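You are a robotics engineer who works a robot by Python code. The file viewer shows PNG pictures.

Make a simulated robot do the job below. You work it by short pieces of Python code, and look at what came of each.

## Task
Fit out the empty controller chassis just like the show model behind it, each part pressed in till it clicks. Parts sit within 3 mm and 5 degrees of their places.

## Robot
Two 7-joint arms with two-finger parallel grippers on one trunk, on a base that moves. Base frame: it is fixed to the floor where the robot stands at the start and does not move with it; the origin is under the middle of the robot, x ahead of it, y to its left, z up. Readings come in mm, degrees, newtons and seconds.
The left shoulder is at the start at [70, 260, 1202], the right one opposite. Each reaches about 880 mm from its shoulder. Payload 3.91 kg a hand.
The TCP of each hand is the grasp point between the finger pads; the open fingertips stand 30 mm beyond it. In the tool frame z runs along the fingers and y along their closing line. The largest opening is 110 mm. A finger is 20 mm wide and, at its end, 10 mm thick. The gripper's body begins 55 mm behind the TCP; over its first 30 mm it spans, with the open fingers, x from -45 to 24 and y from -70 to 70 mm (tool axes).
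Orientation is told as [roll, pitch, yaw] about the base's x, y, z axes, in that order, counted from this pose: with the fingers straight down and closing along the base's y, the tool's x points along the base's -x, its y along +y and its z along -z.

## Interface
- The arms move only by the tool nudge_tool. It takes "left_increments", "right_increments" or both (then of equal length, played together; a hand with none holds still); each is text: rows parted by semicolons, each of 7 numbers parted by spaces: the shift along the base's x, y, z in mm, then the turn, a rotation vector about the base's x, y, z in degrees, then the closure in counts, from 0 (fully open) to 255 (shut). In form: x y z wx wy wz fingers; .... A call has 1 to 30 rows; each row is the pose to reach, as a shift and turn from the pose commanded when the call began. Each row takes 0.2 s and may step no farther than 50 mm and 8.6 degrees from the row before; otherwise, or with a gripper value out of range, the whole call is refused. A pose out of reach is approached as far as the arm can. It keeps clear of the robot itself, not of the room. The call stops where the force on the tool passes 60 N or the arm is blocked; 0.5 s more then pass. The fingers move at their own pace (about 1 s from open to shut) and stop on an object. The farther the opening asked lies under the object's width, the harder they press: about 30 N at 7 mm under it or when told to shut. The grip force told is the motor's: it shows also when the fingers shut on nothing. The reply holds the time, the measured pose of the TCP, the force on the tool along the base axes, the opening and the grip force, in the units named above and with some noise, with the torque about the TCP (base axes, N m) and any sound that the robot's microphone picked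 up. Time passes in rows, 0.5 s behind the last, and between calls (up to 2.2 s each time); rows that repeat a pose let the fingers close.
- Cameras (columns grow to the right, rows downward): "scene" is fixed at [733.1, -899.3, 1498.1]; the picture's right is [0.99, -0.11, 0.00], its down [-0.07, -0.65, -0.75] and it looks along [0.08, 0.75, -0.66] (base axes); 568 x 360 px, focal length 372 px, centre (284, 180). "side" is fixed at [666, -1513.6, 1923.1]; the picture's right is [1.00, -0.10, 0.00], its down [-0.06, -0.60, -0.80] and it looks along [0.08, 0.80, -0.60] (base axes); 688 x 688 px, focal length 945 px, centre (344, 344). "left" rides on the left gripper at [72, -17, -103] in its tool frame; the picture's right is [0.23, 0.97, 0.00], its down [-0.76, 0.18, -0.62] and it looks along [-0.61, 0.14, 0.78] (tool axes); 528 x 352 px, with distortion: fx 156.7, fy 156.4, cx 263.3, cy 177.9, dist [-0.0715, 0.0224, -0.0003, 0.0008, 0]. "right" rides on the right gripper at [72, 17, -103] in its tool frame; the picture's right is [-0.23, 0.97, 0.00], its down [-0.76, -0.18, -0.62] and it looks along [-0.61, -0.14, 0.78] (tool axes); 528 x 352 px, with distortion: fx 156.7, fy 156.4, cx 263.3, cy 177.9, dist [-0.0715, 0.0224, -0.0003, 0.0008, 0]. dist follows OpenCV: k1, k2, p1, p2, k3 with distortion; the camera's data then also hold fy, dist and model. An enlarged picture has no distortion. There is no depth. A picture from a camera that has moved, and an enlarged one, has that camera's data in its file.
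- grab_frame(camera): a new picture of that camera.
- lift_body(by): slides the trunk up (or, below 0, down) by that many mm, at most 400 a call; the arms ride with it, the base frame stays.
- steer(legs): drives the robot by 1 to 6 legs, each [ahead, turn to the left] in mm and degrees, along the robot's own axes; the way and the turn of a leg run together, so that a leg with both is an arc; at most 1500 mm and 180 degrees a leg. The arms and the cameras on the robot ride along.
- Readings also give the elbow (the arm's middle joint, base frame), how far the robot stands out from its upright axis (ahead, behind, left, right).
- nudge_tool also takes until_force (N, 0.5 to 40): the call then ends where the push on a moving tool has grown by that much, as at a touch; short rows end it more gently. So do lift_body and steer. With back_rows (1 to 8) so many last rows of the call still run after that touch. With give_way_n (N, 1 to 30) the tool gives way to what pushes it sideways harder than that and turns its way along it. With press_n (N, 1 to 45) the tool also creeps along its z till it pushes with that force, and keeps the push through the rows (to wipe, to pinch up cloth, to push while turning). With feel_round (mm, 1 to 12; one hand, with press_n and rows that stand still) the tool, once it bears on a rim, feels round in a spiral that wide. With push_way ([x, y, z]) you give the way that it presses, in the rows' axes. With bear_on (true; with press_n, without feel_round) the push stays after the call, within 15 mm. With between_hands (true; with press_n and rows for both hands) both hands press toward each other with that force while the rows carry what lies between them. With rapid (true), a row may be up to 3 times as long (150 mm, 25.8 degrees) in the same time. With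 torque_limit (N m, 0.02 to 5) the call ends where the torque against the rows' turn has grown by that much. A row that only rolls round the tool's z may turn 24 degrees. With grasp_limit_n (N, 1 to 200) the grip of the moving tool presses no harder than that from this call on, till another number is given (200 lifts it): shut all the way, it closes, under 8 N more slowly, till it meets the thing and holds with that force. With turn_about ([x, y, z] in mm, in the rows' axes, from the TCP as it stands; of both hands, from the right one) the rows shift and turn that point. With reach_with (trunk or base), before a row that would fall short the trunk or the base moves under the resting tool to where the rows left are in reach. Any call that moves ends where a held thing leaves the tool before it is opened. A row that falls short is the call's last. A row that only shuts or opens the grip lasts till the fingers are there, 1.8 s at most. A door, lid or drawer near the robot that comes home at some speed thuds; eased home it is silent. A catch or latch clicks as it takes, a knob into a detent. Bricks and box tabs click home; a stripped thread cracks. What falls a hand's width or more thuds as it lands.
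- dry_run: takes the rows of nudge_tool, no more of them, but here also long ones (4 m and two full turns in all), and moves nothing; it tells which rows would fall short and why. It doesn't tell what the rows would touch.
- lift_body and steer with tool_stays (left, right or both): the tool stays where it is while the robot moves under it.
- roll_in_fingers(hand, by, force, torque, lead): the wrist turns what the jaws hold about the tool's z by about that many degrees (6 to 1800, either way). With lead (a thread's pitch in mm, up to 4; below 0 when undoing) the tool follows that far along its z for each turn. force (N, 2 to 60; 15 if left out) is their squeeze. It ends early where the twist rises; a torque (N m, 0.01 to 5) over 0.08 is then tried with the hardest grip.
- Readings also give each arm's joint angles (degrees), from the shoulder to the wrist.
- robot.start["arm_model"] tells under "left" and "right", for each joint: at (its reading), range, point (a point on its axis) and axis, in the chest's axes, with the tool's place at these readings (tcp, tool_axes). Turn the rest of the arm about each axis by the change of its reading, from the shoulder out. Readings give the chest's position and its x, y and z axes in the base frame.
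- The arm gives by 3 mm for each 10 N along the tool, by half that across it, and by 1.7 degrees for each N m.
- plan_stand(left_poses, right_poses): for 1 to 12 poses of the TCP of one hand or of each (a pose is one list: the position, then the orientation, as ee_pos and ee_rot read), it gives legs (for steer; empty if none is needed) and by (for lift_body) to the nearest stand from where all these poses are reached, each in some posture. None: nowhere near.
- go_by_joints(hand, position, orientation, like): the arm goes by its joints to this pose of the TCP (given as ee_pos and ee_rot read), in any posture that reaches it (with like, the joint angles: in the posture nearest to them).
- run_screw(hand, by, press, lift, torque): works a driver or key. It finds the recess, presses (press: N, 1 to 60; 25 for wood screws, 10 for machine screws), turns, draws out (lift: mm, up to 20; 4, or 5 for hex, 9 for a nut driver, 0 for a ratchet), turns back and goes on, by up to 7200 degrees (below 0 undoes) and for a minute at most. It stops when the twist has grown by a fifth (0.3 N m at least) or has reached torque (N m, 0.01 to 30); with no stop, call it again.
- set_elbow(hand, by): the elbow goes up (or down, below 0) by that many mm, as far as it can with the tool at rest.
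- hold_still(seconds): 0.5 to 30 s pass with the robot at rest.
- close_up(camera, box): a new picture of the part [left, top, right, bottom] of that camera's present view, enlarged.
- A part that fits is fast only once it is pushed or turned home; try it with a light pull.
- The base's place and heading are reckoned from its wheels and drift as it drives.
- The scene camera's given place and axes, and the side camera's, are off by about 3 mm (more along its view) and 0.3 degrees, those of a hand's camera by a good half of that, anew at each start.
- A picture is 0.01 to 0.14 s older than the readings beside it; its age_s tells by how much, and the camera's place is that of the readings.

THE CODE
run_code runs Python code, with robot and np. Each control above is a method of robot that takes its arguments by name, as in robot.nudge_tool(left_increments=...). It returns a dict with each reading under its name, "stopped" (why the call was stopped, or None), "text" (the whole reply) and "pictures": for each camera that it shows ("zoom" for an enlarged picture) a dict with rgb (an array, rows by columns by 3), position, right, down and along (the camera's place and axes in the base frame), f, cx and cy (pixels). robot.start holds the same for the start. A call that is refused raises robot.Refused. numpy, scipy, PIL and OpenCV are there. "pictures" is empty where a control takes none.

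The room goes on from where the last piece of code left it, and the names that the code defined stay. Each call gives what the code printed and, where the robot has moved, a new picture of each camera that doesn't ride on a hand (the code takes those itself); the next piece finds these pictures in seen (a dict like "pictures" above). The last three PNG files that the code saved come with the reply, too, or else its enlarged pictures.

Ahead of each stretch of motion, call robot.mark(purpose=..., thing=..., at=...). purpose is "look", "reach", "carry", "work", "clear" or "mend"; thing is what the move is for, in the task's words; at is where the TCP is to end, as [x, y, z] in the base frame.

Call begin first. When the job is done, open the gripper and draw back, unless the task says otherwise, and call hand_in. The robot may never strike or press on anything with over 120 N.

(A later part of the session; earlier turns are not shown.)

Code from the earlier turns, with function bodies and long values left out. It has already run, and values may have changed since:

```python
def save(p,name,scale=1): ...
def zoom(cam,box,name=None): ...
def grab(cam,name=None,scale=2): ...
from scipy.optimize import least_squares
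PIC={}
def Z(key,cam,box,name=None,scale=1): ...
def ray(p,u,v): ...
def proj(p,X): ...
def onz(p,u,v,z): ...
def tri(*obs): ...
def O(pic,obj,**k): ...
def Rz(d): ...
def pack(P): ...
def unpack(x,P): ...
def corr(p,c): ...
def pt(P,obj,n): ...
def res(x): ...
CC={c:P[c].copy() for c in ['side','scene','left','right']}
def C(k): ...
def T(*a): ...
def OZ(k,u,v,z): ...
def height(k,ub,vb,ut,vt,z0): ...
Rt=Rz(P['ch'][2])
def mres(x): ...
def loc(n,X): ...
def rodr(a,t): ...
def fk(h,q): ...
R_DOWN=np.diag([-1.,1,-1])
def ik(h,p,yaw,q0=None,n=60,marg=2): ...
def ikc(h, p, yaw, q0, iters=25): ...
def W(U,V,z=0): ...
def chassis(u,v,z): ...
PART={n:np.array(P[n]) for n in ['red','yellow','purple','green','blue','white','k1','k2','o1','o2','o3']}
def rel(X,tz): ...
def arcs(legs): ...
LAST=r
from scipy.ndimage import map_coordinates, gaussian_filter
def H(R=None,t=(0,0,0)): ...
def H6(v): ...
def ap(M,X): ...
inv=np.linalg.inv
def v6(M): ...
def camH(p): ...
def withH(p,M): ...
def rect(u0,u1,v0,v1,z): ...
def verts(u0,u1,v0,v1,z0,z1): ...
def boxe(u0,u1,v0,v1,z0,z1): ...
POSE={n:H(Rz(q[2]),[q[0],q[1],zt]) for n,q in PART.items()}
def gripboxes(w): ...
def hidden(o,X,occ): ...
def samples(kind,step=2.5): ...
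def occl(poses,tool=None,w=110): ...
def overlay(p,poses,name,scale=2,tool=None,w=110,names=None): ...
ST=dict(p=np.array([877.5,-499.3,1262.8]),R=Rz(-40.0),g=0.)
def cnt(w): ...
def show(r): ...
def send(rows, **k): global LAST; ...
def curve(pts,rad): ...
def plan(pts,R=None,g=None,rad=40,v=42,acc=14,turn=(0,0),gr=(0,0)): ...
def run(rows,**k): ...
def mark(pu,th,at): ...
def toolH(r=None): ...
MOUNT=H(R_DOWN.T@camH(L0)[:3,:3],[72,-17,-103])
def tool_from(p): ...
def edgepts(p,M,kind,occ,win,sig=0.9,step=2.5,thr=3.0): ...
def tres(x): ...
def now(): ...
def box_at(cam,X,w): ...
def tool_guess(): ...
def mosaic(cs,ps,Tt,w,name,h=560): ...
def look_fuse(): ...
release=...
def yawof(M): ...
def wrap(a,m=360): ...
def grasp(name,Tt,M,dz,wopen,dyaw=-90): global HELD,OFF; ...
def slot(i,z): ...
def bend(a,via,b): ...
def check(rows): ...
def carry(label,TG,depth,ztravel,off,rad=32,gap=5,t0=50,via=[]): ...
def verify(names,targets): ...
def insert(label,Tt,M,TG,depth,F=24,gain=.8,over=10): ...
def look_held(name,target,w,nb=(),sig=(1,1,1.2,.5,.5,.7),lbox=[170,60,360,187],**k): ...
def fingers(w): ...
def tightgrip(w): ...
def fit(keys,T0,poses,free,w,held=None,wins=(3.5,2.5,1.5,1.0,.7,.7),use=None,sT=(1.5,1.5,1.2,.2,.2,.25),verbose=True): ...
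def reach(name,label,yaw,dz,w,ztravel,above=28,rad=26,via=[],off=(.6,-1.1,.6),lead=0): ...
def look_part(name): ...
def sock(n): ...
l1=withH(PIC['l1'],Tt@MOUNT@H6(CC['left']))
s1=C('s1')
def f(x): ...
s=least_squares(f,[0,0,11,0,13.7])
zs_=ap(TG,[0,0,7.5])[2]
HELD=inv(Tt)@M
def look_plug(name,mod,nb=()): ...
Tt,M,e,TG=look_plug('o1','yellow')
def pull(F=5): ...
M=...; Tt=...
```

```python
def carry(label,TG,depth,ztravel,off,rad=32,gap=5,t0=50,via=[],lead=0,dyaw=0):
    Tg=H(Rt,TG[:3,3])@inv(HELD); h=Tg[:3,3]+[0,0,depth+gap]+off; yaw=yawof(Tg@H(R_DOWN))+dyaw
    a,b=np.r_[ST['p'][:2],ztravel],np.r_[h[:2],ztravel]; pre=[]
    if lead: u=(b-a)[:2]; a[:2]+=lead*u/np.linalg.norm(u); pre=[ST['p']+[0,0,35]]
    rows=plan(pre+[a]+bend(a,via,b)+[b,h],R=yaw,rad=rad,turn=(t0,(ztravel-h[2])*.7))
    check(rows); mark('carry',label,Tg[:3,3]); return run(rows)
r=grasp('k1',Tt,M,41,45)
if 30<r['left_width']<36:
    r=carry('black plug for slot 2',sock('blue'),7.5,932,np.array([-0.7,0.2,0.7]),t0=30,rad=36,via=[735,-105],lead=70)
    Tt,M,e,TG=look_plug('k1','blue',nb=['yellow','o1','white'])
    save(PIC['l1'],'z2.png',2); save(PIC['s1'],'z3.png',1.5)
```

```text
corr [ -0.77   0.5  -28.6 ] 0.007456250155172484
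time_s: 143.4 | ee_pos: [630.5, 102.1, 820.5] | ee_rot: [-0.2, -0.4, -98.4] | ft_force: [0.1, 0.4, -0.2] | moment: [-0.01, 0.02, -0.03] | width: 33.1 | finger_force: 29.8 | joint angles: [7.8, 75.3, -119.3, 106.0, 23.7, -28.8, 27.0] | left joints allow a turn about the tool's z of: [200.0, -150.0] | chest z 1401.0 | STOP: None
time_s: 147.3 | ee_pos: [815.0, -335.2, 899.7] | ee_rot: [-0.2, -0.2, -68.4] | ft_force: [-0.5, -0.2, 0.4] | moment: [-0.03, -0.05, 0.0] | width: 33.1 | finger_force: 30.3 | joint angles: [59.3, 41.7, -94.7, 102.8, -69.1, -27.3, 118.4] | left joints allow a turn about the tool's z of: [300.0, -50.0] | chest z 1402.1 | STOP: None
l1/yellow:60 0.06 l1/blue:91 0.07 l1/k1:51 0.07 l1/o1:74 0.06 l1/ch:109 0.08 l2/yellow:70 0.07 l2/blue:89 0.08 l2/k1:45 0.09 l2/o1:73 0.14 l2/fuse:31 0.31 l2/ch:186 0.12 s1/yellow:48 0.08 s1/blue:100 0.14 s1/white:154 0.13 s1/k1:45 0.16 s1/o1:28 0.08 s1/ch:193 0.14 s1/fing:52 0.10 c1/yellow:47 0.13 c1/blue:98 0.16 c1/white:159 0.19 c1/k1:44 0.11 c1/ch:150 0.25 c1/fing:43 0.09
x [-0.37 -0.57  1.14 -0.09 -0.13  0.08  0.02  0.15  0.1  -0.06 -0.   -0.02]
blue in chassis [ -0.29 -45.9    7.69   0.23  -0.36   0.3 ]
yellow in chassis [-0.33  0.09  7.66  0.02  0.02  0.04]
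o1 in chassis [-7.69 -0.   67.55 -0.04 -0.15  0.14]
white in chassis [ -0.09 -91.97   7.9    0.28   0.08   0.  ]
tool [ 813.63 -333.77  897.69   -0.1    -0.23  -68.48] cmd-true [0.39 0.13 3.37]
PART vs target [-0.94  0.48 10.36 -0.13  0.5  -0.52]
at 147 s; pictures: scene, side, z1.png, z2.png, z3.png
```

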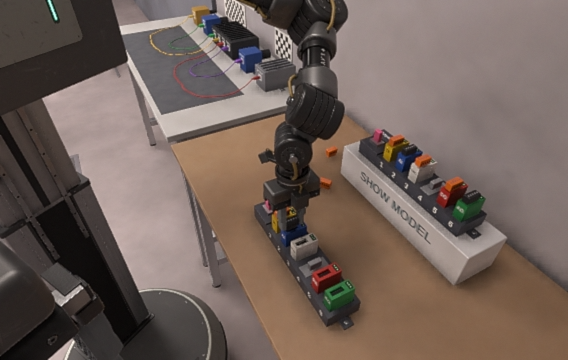

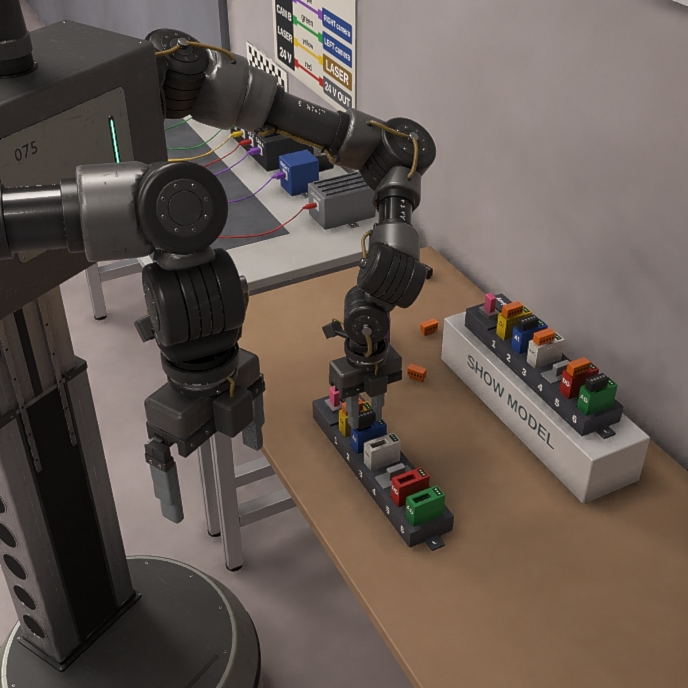

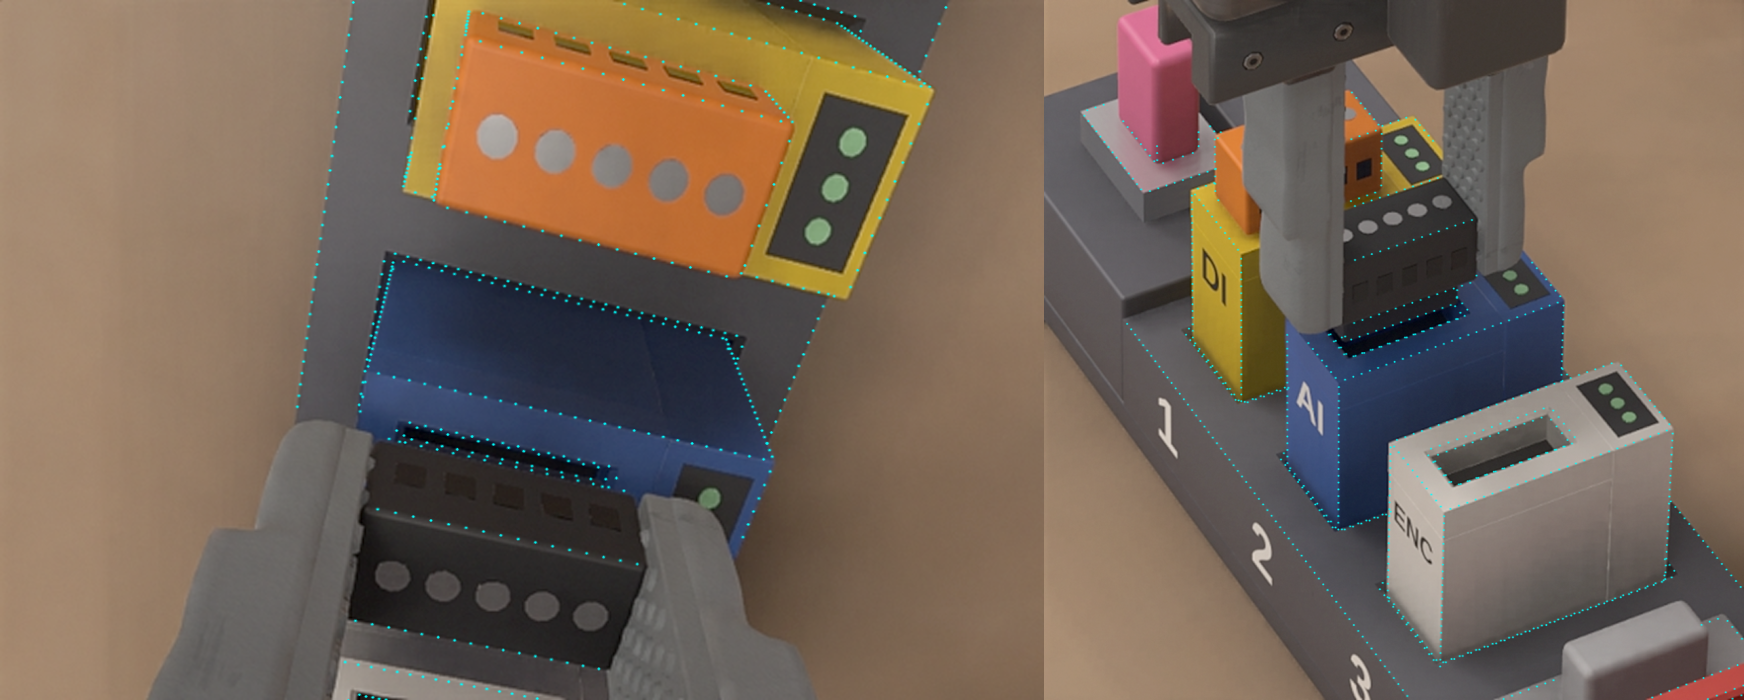

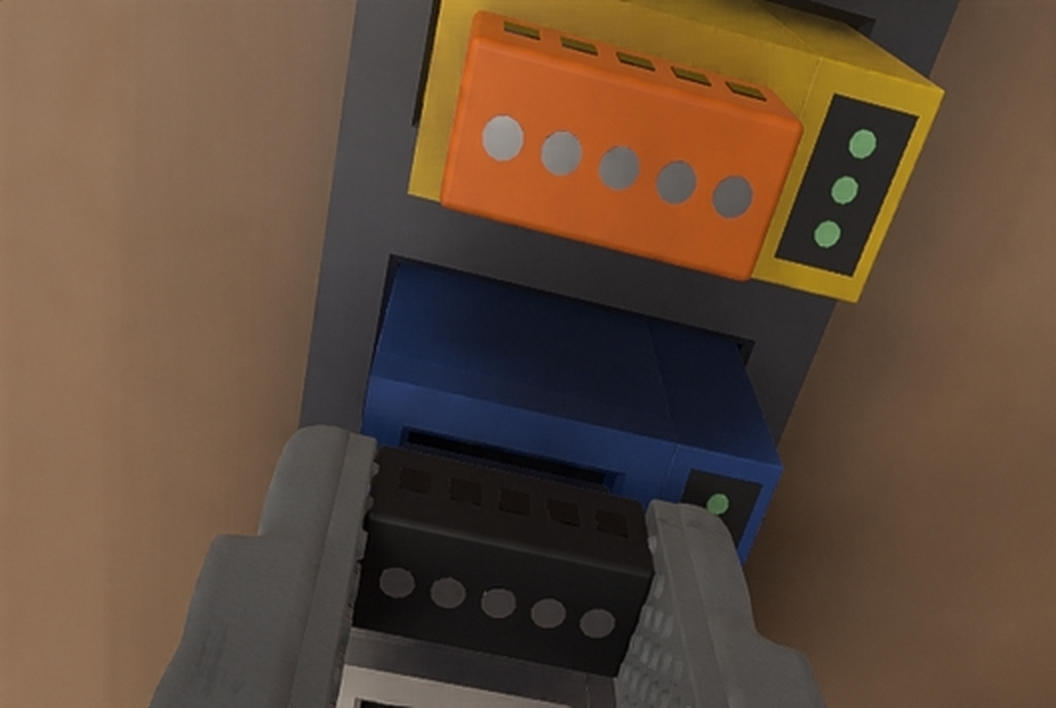

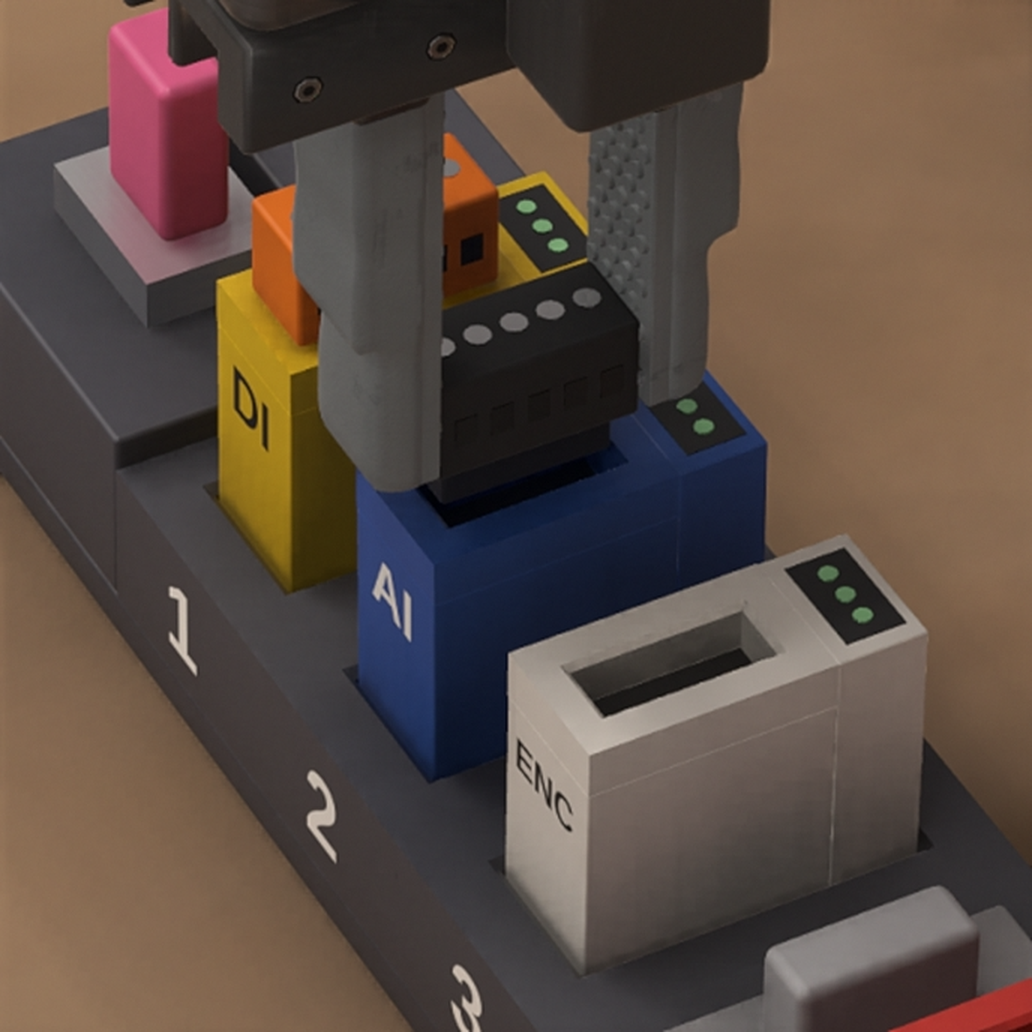

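```python
HELD=inv(Tt)@M
r=insert('black plug for slot 2',Tt,M,TG,7.5,F=22,gain=.7)
Tt,M,e,TG=look_plug('k1','blue'); save(PIC['s1'],'z3.png',1)
if 'snap' in r['text'] and abs(e[2])<1.2 and pull(4.5):
    POSE['k1']=TG@H(None,[0,0,.2])
    release('black plug for slot 2',50)
    Tt,M=reach('o2','orange plug for slot 3',PART['o2'][2]-90,41,50,932,rad=22,off=(.8,-.3,1.2))
```

```text
gap 2.8608715721013596
time_s: 149.8 | ee_pos: [816.7, -333.8, 888.3] | ee_rot: [0.1, -0.4, -67.8] | ft_force: [2.9, 0.6, 21.6] | moment: [0.06, 0.03, 0.02] | width: 33.1 | finger_force: 29.9 | joint angles: [58.0, 41.5, -94.6, 100.7, -67.2, -28.1, 116.5] | left joints allow a turn about the tool's z of: [300.0, -60.0] | heard: snap | chest z 1401.8 | STOP: None
l1/yellow:60 0.04 l1/blue:61 0.03 l1/k1:39 0.07 l1/o1:75 0.05 l1/ch:114 0.06 l2/yellow:68 0.05 l2/blue:60 0.05 l2/k1:33 0.15 l2/o1:75 0.11 l2/fuse:26 0.32 l2/ch:184 0.11 s1/yellow:55 0.12 s1/blue:66 0.11 s1/white:161 0.12 s1/k1:32 0.18 s1/ch:186 0.14 s1/fing:51 0.09 c1/yellow:33 0.12 c1/blue:67 0.13 c1/white:163 0.19 c1/k1:32 0.16 c1/ch:146 0.26 c1/fing:41 0.06
x [-0.8  -1.06  1.08 -0.13 -0.08  0.   -0.1   0.06  0.17 -0.01  0.02 -0.07]
blue in chassis [ -0.2  -45.77   7.29   0.09  -0.02   0.42]
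tool [ 814.8  -333.29  886.85    0.26   -0.49  -67.86] cmd-true [-0.1  -0.43 -6.65]
PART vs target [-0.03  0.06  0.04 -0.25 -0.18 -0.08]
time_s: 150.5 | ee_pos: [817.1, -333.7, 888.3] | ee_rot: [-0.2, -0.2, -68.0] | ft_force: [0.4, -2.5, -2.2] | moment: [-0.15, 0.02, -0.04] | width: 33.1 | finger_force: 29.6 | joint angles: [58.0, 41.7, -94.5, 101.2, -67.4, -28.0, 116.8] | left joints allow a turn about the tool's z of: [300.0, -60.0] | chest z 1402.3 | STOP: None
holds
time_s: 151.4 | ee_pos: [817.3, -333.3, 888.6] | ee_rot: [0.1, 0.0, -67.8] | ft_force: [0.5, -0.2, -0.2] | mean force: [-0.32, -0.64, -1.07] | moment: [-0.02, 0.01, 0.0] | width: 49.9 | finger_force: 0.0 | joint angles: [58.2, 41.4, -94.6, 101.1, -68.1, -27.9, 117.3] | left joints allow a turn about the tool's z of: [300.0, -60.0] | chest z 1402.6 | STOP: None
time_s: 155.1 | ee_pos: [989.8, 20.4, 849.4] | ee_rot: [-0.2, -0.3, -64.7] | ft_force: [-1.0, 0.2, 0.2] | moment: [0.01, -0.03, 0.04] | width: 49.9 | finger_force: 0.1 | joint angles: [46.2, 71.7, -99.2, 67.3, -37.4, 5.8, 64.8] | left joints allow a turn about the tool's z of: [250.0, -120.0] | chest z 1402.7 | STOP: None
l1/o2:85 0.09 c1/purple:215 0.22 c1/o2:83 0.20 c1/fing:69 0.07 s1/purple:105 0.17 s1/o2:82 0.11 s1/o3:39 0.11 s1/fing:67 0.05
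x [-1.89  0.23  0.18 -0.12 -0.09  0.25 -0.28 -0.08 -0.01  0.   -0.   -0.3 ]
tool [989.05  20.26 848.11  -0.13  -0.41 -64.98] cmd-true [-0.99  0.72  1.14] part [987.04  21.08 779.04   0.    -0.    25.03]
at 155 s; pictures: scene, side, z3.png, z2.png, z1.png
```

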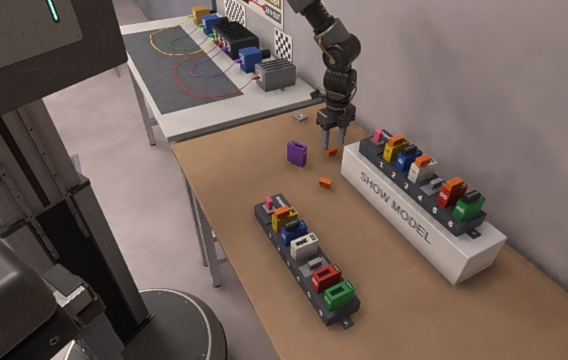

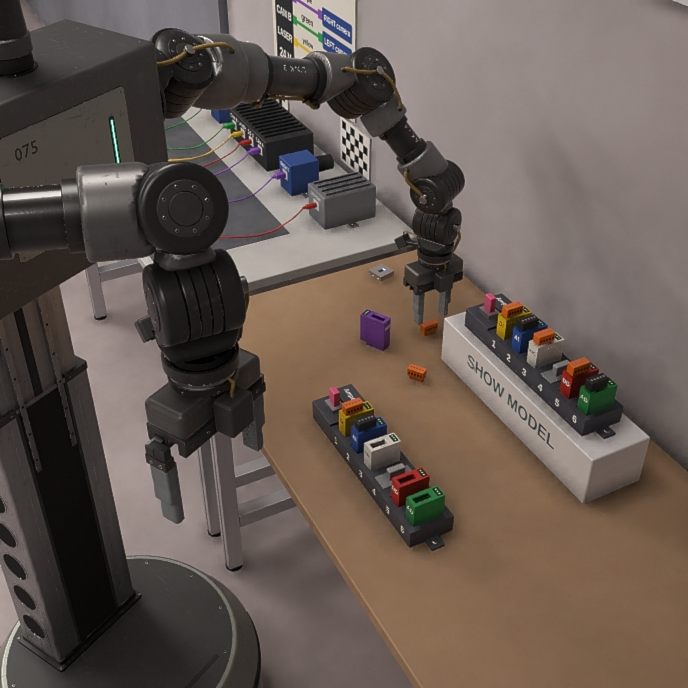

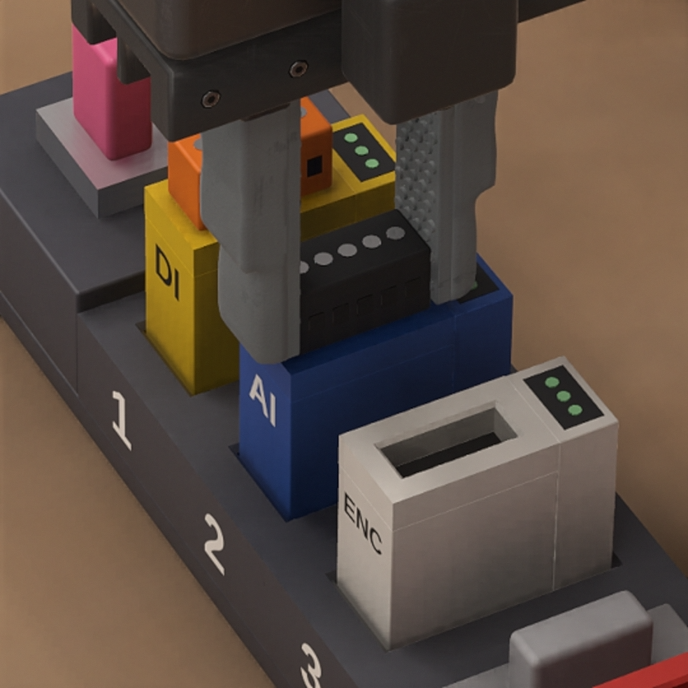

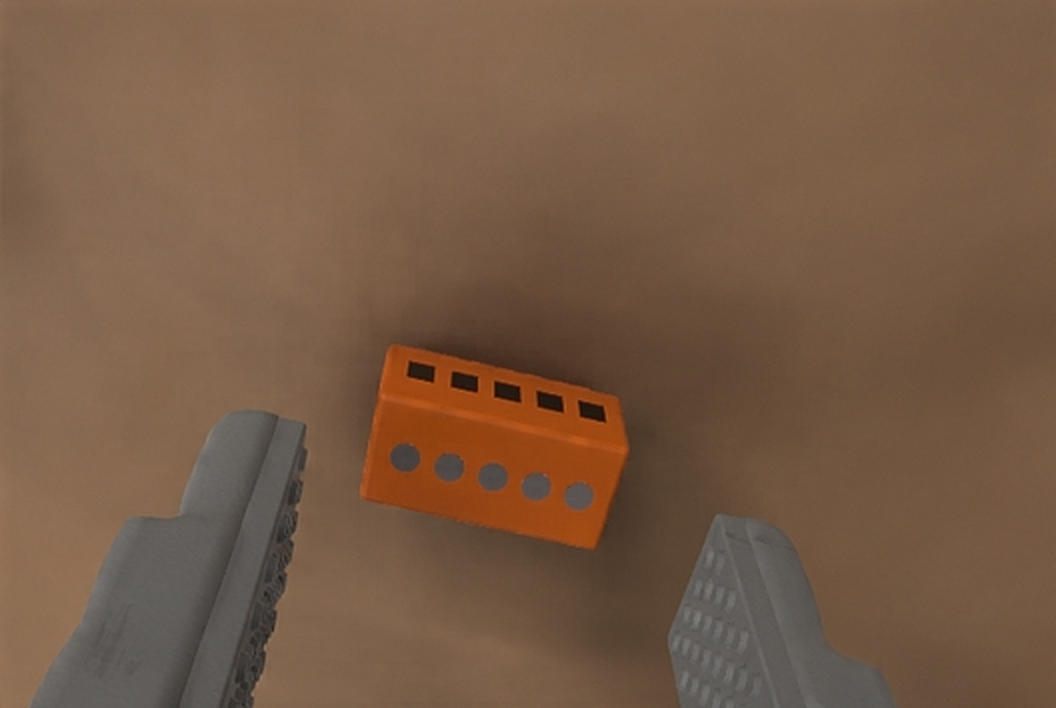

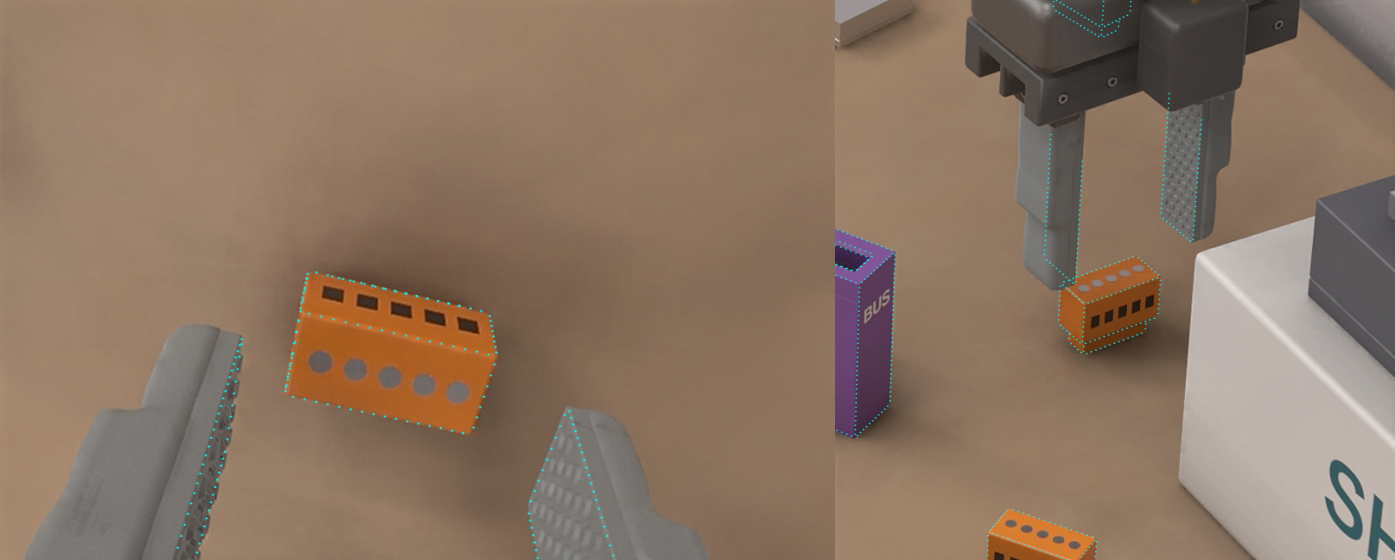

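```python
r=grasp('o2',Tt,M,41,45)
if 30<r['left_width']<36:
    r=carry('orange plug for slot 3',sock('white'),7.5,934,np.array([-0.4,0.3,2.2]),t0=60,rad=36,via=[895,-165])
    Tt,M,e,TG=look_plug('o2','white',nb=['blue','k1'])
    save(PIC['l1'],'z2.png',2)
```

```text
corr [ -2.     0.82 -28.07] 0.00919731364439258
time_s: 156.9 | ee_pos: [989.0, 21.4, 820.6] | ee_rot: [-0.3, -0.3, -64.6] | ft_force: [-0.5, 0.1, 0.5] | moment: [-0.02, 0.01, 0.01] | width: 33.0 | finger_force: 29.9 | joint angles: [42.8, 68.0, -99.2, 61.7, -34.4, 7.7, 64.5] | left joints allow a turn about the tool's z of: [250.0, -120.0] | chest z 1402.7 | STOP: None
time_s: 160.7 | ee_pos: [834.7, -374.8, 903.5] | ee_rot: [-0.3, -0.1, -68.1] | ft_force: [0.8, -0.3, -0.1] | moment: [0.0, 0.03, 0.03] | width: 33.0 | finger_force: 30.0 | joint angles: [64.2, 36.7, -98.0, 95.8, -67.7, -22.6, 118.1] | left joints allow a turn about the tool's z of: [300.0, -60.0] | chest z 1401.3 | STOP: None
l1/blue:57 0.03 l1/white:89 0.08 l1/k1:75 0.06 l1/o2:48 0.11 l1/ch:111 0.10 l2/yellow:69 0.29 l2/blue:68 0.07 l2/white:88 0.11 l2/k1:75 0.08 l2/o1:56 0.16 l2/o2:45 0.16 l2/ch:243 0.12 s1/red:118 0.15 s1/yellow:46 0.10 s1/blue:51 0.14 s1/white:129 0.17 s1/k1:29 0.11 s1/o2:22 0.35 s1/cover:29 0.42 s1/ch:211 0.17 s1/fing:49 0.09 c1/red:55 0.10 c1/blue:43 0.18 c1/white:110 0.21 c1/cover:27 0.50 c1/ch:208 0.25 c1/fing:39 0.14
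x [-0.41 -0.38  0.7  -0.1  -0.35 -0.05 -0.33  1.26  1.78 -0.06 -0.02 -0.07]
white in chassis [ -0.03 -91.79   7.35   0.01   0.19   0.31]
blue in chassis [ -0.18 -45.85   7.53   0.11   0.14   0.28]
k1 in chassis [ -7.5  -45.99  67.41   0.46   0.1    0.35]
tool [ 832.45 -374.1   902.07   -0.21   -0.49  -67.96] cmd-true [-0.64 -1.74  0.34]
PART vs target [ 0.37  2.59 16.68 -0.15 -0.12 -0.05]
at 161 s; pictures: scene, side, z1.png, z2.png
```

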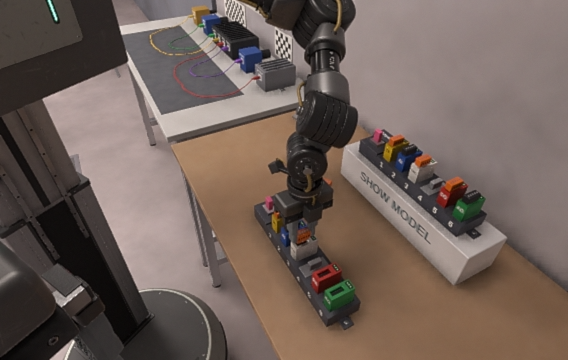

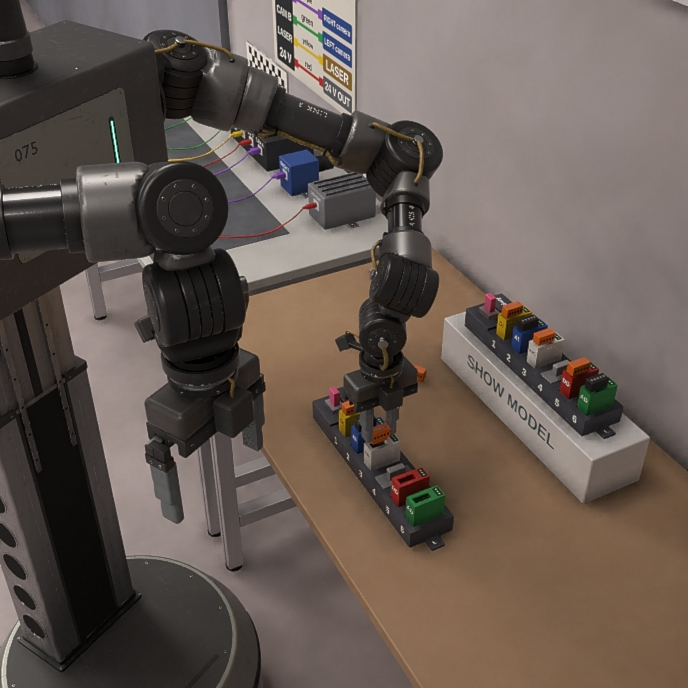

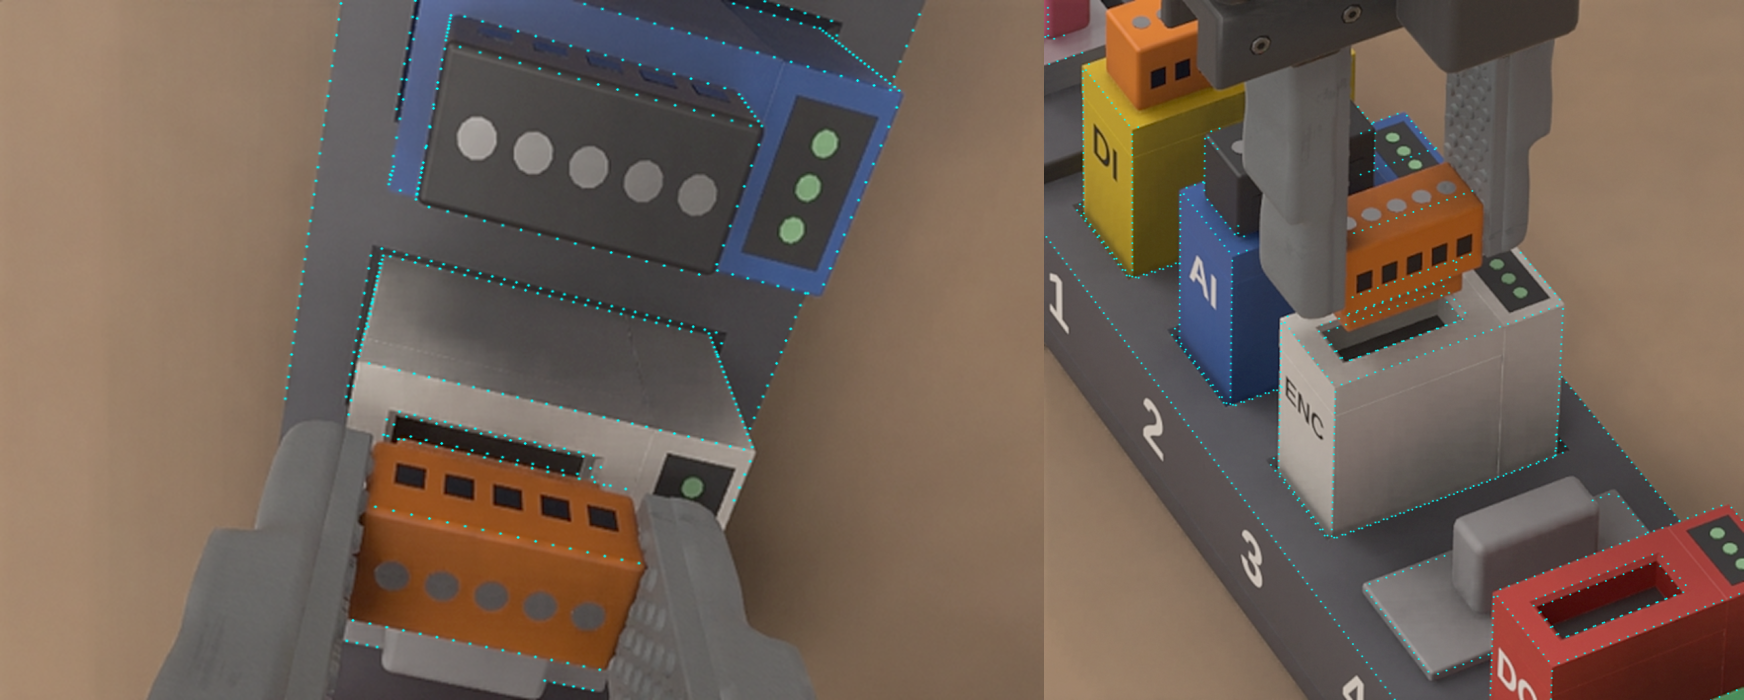

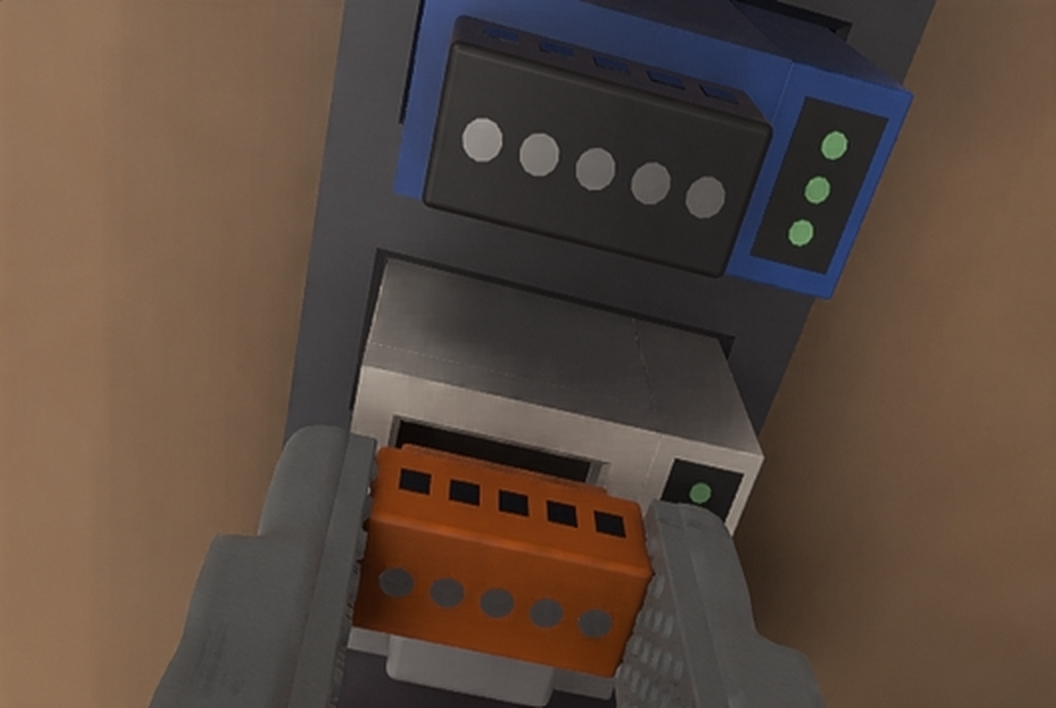

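```python
save(PIC['s1'],'z3.png',1.5)
def dots(p,M,idx,rng=3.):
    # shift (px) that best lays the dot rings on the picture
    im=gaussian_filter(p['rgb'][...,2].astype(float),.7); th=np.linspace(0,2*np.pi,24,endpoint=False)
    def ring(r): return np.concatenate([proj(p,ap(M,np.stack([6.02*i+r*np.cos(th),r*np.sin(th),0*th+26.],1))) for i in idx])
    a,b=np.concatenate([ring(1.5),ring(.8)]),np.concatenate([ring(2.7),ring(3.)]); pm=p['f']/((M[:3,3]-p['position'])@p['along'])
    ds=np.arange(-rng*pm,rng*pm,.25); D=np.stack(np.meshgrid(ds,ds),-1).reshape(-1,2)
    sm=lambda q:map_coordinates(im,[(q[None,:,1]+D[:,1:]-.5),(q[None,:,0]+D[:,:1]-.5)],order=1).mean(1)
    sc=sm(a)-sm(b); top=sc>sc.max()*.97
    return proj(p,ap(M,[0,0,26.]))[0]+D[top].mean(0),sc.max()
def plug_by_dots(Tt,M,TG):
    l1=withH(PIC['l1'],Tt@MOUNT@H6(CC['left'])); s1=C('s1')
    a,sa=dots(l1,M,[-1,0,1,2],2.5); b,sb=dots(s1,M,[-1,0,1,2])
    X,d=tri((l1,*a),(s1,*b)); M2=M.copy(); M2[:3,3]=X-M[:3,2]*26.05
    print('by dots',v6(inv(TG)@M2),d,sa,sb); return M2
M=plug_by_dots(Tt,M,TG); HELD=inv(Tt)@M
overlay(C('s1'),{**POSE,'o2':M},'z1.png',1.5,Tt,33);
```

```text
by dots [ 0.55  0.63 14.15 -0.15 -0.12 -0.05] [0.06, 0.06] 33.53910843576553 62.05555543785104
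at 161 s; pictures: z3.png, z1.png
```

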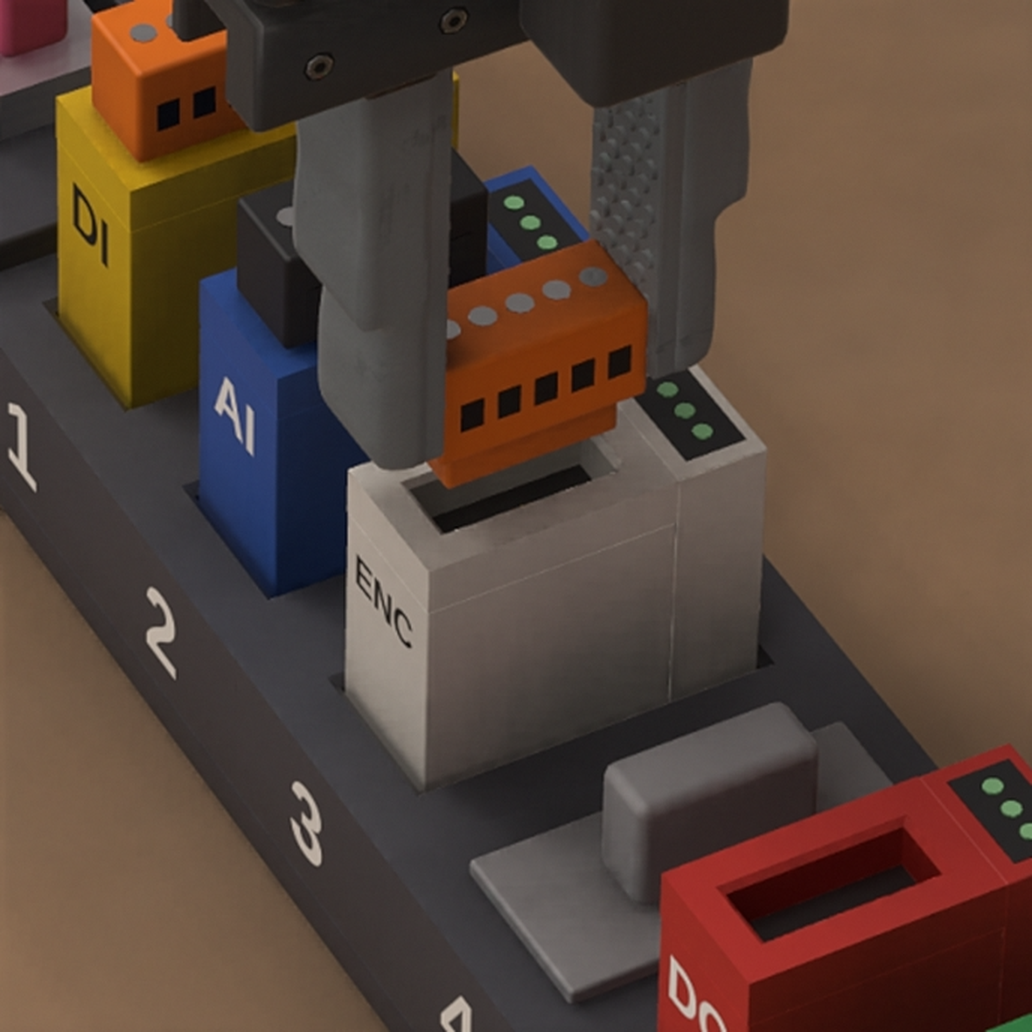

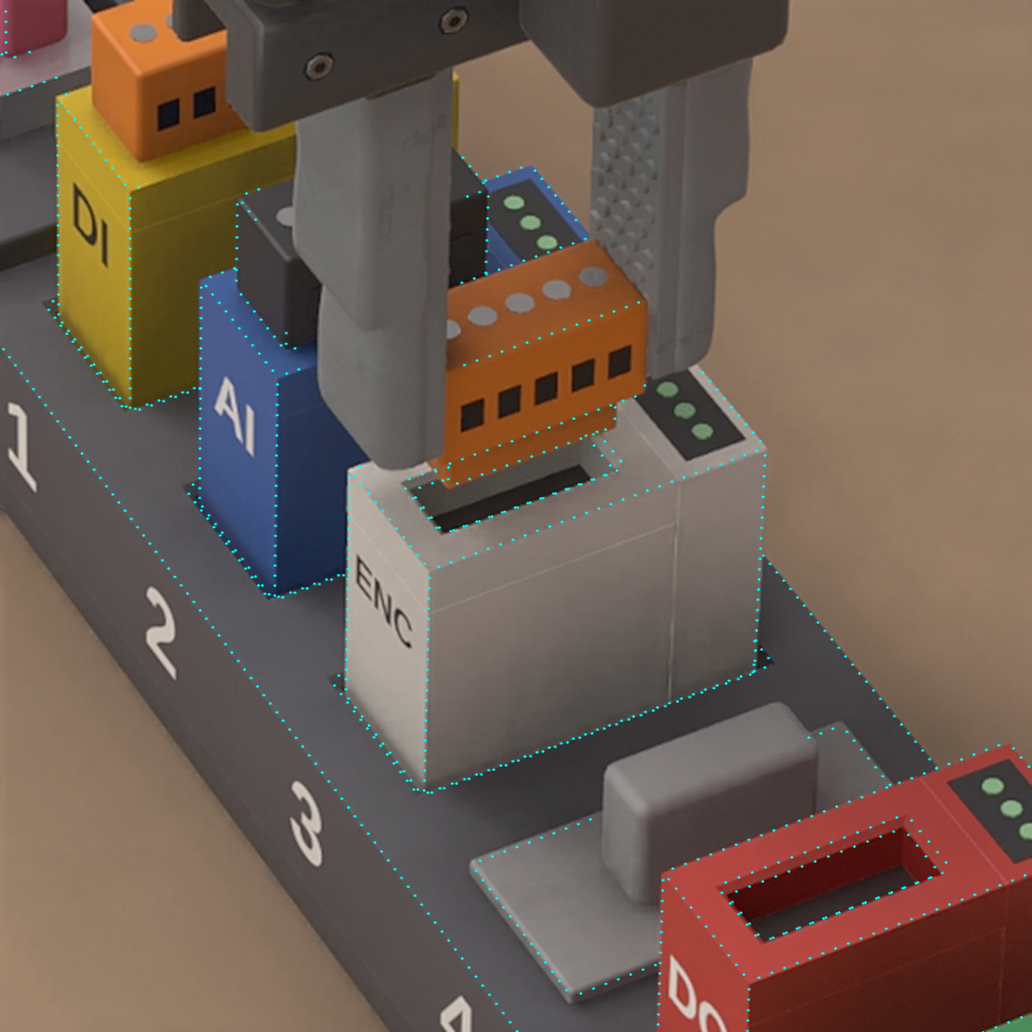

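```python
r=insert('orange plug for slot 3',Tt,M,TG,7.5,F=22,gain=.7,over=11)
Tt,M,e,TG=look_plug('o2','white'); save(PIC['s1'],'z3.png',1); M=plug_by_dots(Tt,M,TG); e=v6(inv(TG)@M)
if 'snap' in r['text'] and abs(e[2])<1.2 and pull(5):
    POSE['o2']=TG@H(None,[0,0,.2])
    release('orange plug for slot 3',50)
    Tt,M=reach('o3','orange plug for slot 5',PART['o3'][2]-90,41,50,928,rad=20,off=(0,-.3,1.2),lead=25)
```

```text
gap 6.64722833948872
time_s: 163.5 | ee_pos: [833.4, -376.4, 889.5] | ee_rot: [-0.4, 0.0, -68.1] | ft_force: [0.5, 1.3, 2.6] | moment: [0.08, 0.05, -0.02] | width: 33.0 | finger_force: 29.8 | joint angles: [62.7, 35.9, -97.9, 93.2, -66.2, -23.0, 116.0] | left joints allow a turn about the tool's z of: [300.0, -60.0] | heard: snap | stopped in row 11 (left hand): the force on the tool changed by as much as was asked; the commanded pose now lies on the row's line, as far along as the tool got | chest z 1401.0 | STOP: stopped in row 11 (left hand): the force on the tool changed by as much as was asked; the commanded pose now lies on the row's line, as far along as the tool got
l1/blue:59 0.05 l1/white:61 0.08 l1/k1:75 0.04 l1/o2:40 0.27 l1/ch:116 0.09 l2/yellow:62 0.38 l2/blue:67 0.07 l2/white:61 0.12 l2/k1:75 0.06 l2/o1:48 0.21 l2/o2:33 0.30 l2/ch:240 0.10 s1/red:118 0.15 s1/yellow:27 0.09 s1/blue:52 0.15 s1/white:77 0.14 s1/o2:32 0.16 s1/cover:30 0.44 s1/ch:204 0.16 s1/fing:52 0.10 c1/red:54 0.10 c1/blue:25 0.15 c1/white:74 0.14 c1/o2:28 0.08 c1/cover:27 0.50 c1/ch:190 0.25 c1/fing:40 0.13
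x [-0.42 -0.4   0.92 -0.12 -0.31 -0.09 -0.16 -0.16  0.14  0.13 -0.   -0.06]
white in chassis [ -0.08 -91.8    7.14   0.36   0.21   0.43]
tool [ 832.34 -375.38  888.07   -0.24   -0.37  -67.95] cmd-true [-0.72 -1.04  0.57]
PART vs target [-0.14 -0.21  0.48 -0.25 -0.13 -0.21]
by dots [ 0.05 -0.16  0.07 -0.25 -0.13 -0.21] [0.05, 0.05] 34.49720962494953 68.29815293308295
time_s: 164.0 | ee_pos: [833.4, -376.4, 889.5] | ee_rot: [-0.2, 0.0, -68.0] | ft_force: [0.5, 2.1, -4.2] | moment: [0.09, 0.01, 0.01] | width: 33.0 | finger_force: 30.2 | joint angles: [62.7, 35.8, -97.9, 93.5, -66.4, -23.1, 116.3] | left joints allow a turn about the tool's z of: [300.0, -60.0] | chest z 1401.2 | STOP: None
holds
time_s: 165.4 | ee_pos: [833.0, -376.7, 889.6] | ee_rot: [-0.2, -0.2, -68.1] | ft_force: [0.1, -0.6, -0.6] | mean force: [0.56, 0.27, -0.92] | moment: [0.03, 0.0, -0.02] | width: 50.0 | finger_force: 0.1 | joint angles: [62.6, 35.8, -97.9, 93.4, -66.2, -23.2, 116.1] | left joints allow a turn about the tool's z of: [300.0, -60.0] | chest z 1401.0 | STOP: None
time_s: 168.3 | ee_pos: [940.0, -125.0, 849.0] | ee_rot: [-0.2, -0.5, -125.9] | ft_force: [0.2, 0.4, -0.1] | moment: [0.0, -0.02, 0.0] | width: 50.0 | finger_force: 0.1 | joint angles: [57.8, 63.8, -107.9, 85.2, -42.1, -9.5, 23.5] | left joints allow a turn about the tool's z of: [210.0, -160.0] | chest z 1401.4 | STOP: None
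l1/o3:85 0.12 c1/purple:77 0.29 c1/o3:89 0.19 c1/fing:67 0.06 s1/purple:71 0.33 s1/o3:87 0.20 s1/fing:66 0.10
x [-1.81  0.51  0.23  0.07 -0.   -0.18  0.   -0.03 -0.    0.   -0.   -0.03]
tool [ 938.5  -125.66  848.38   -0.26   -0.46 -125.66] cmd-true [0.28 1.37 0.87] part [ 938.76 -124.02  779.04    0.     -0.    -35.72]
at 168 s; pictures: scene, side, z3.png, z2.png, z1.png
```

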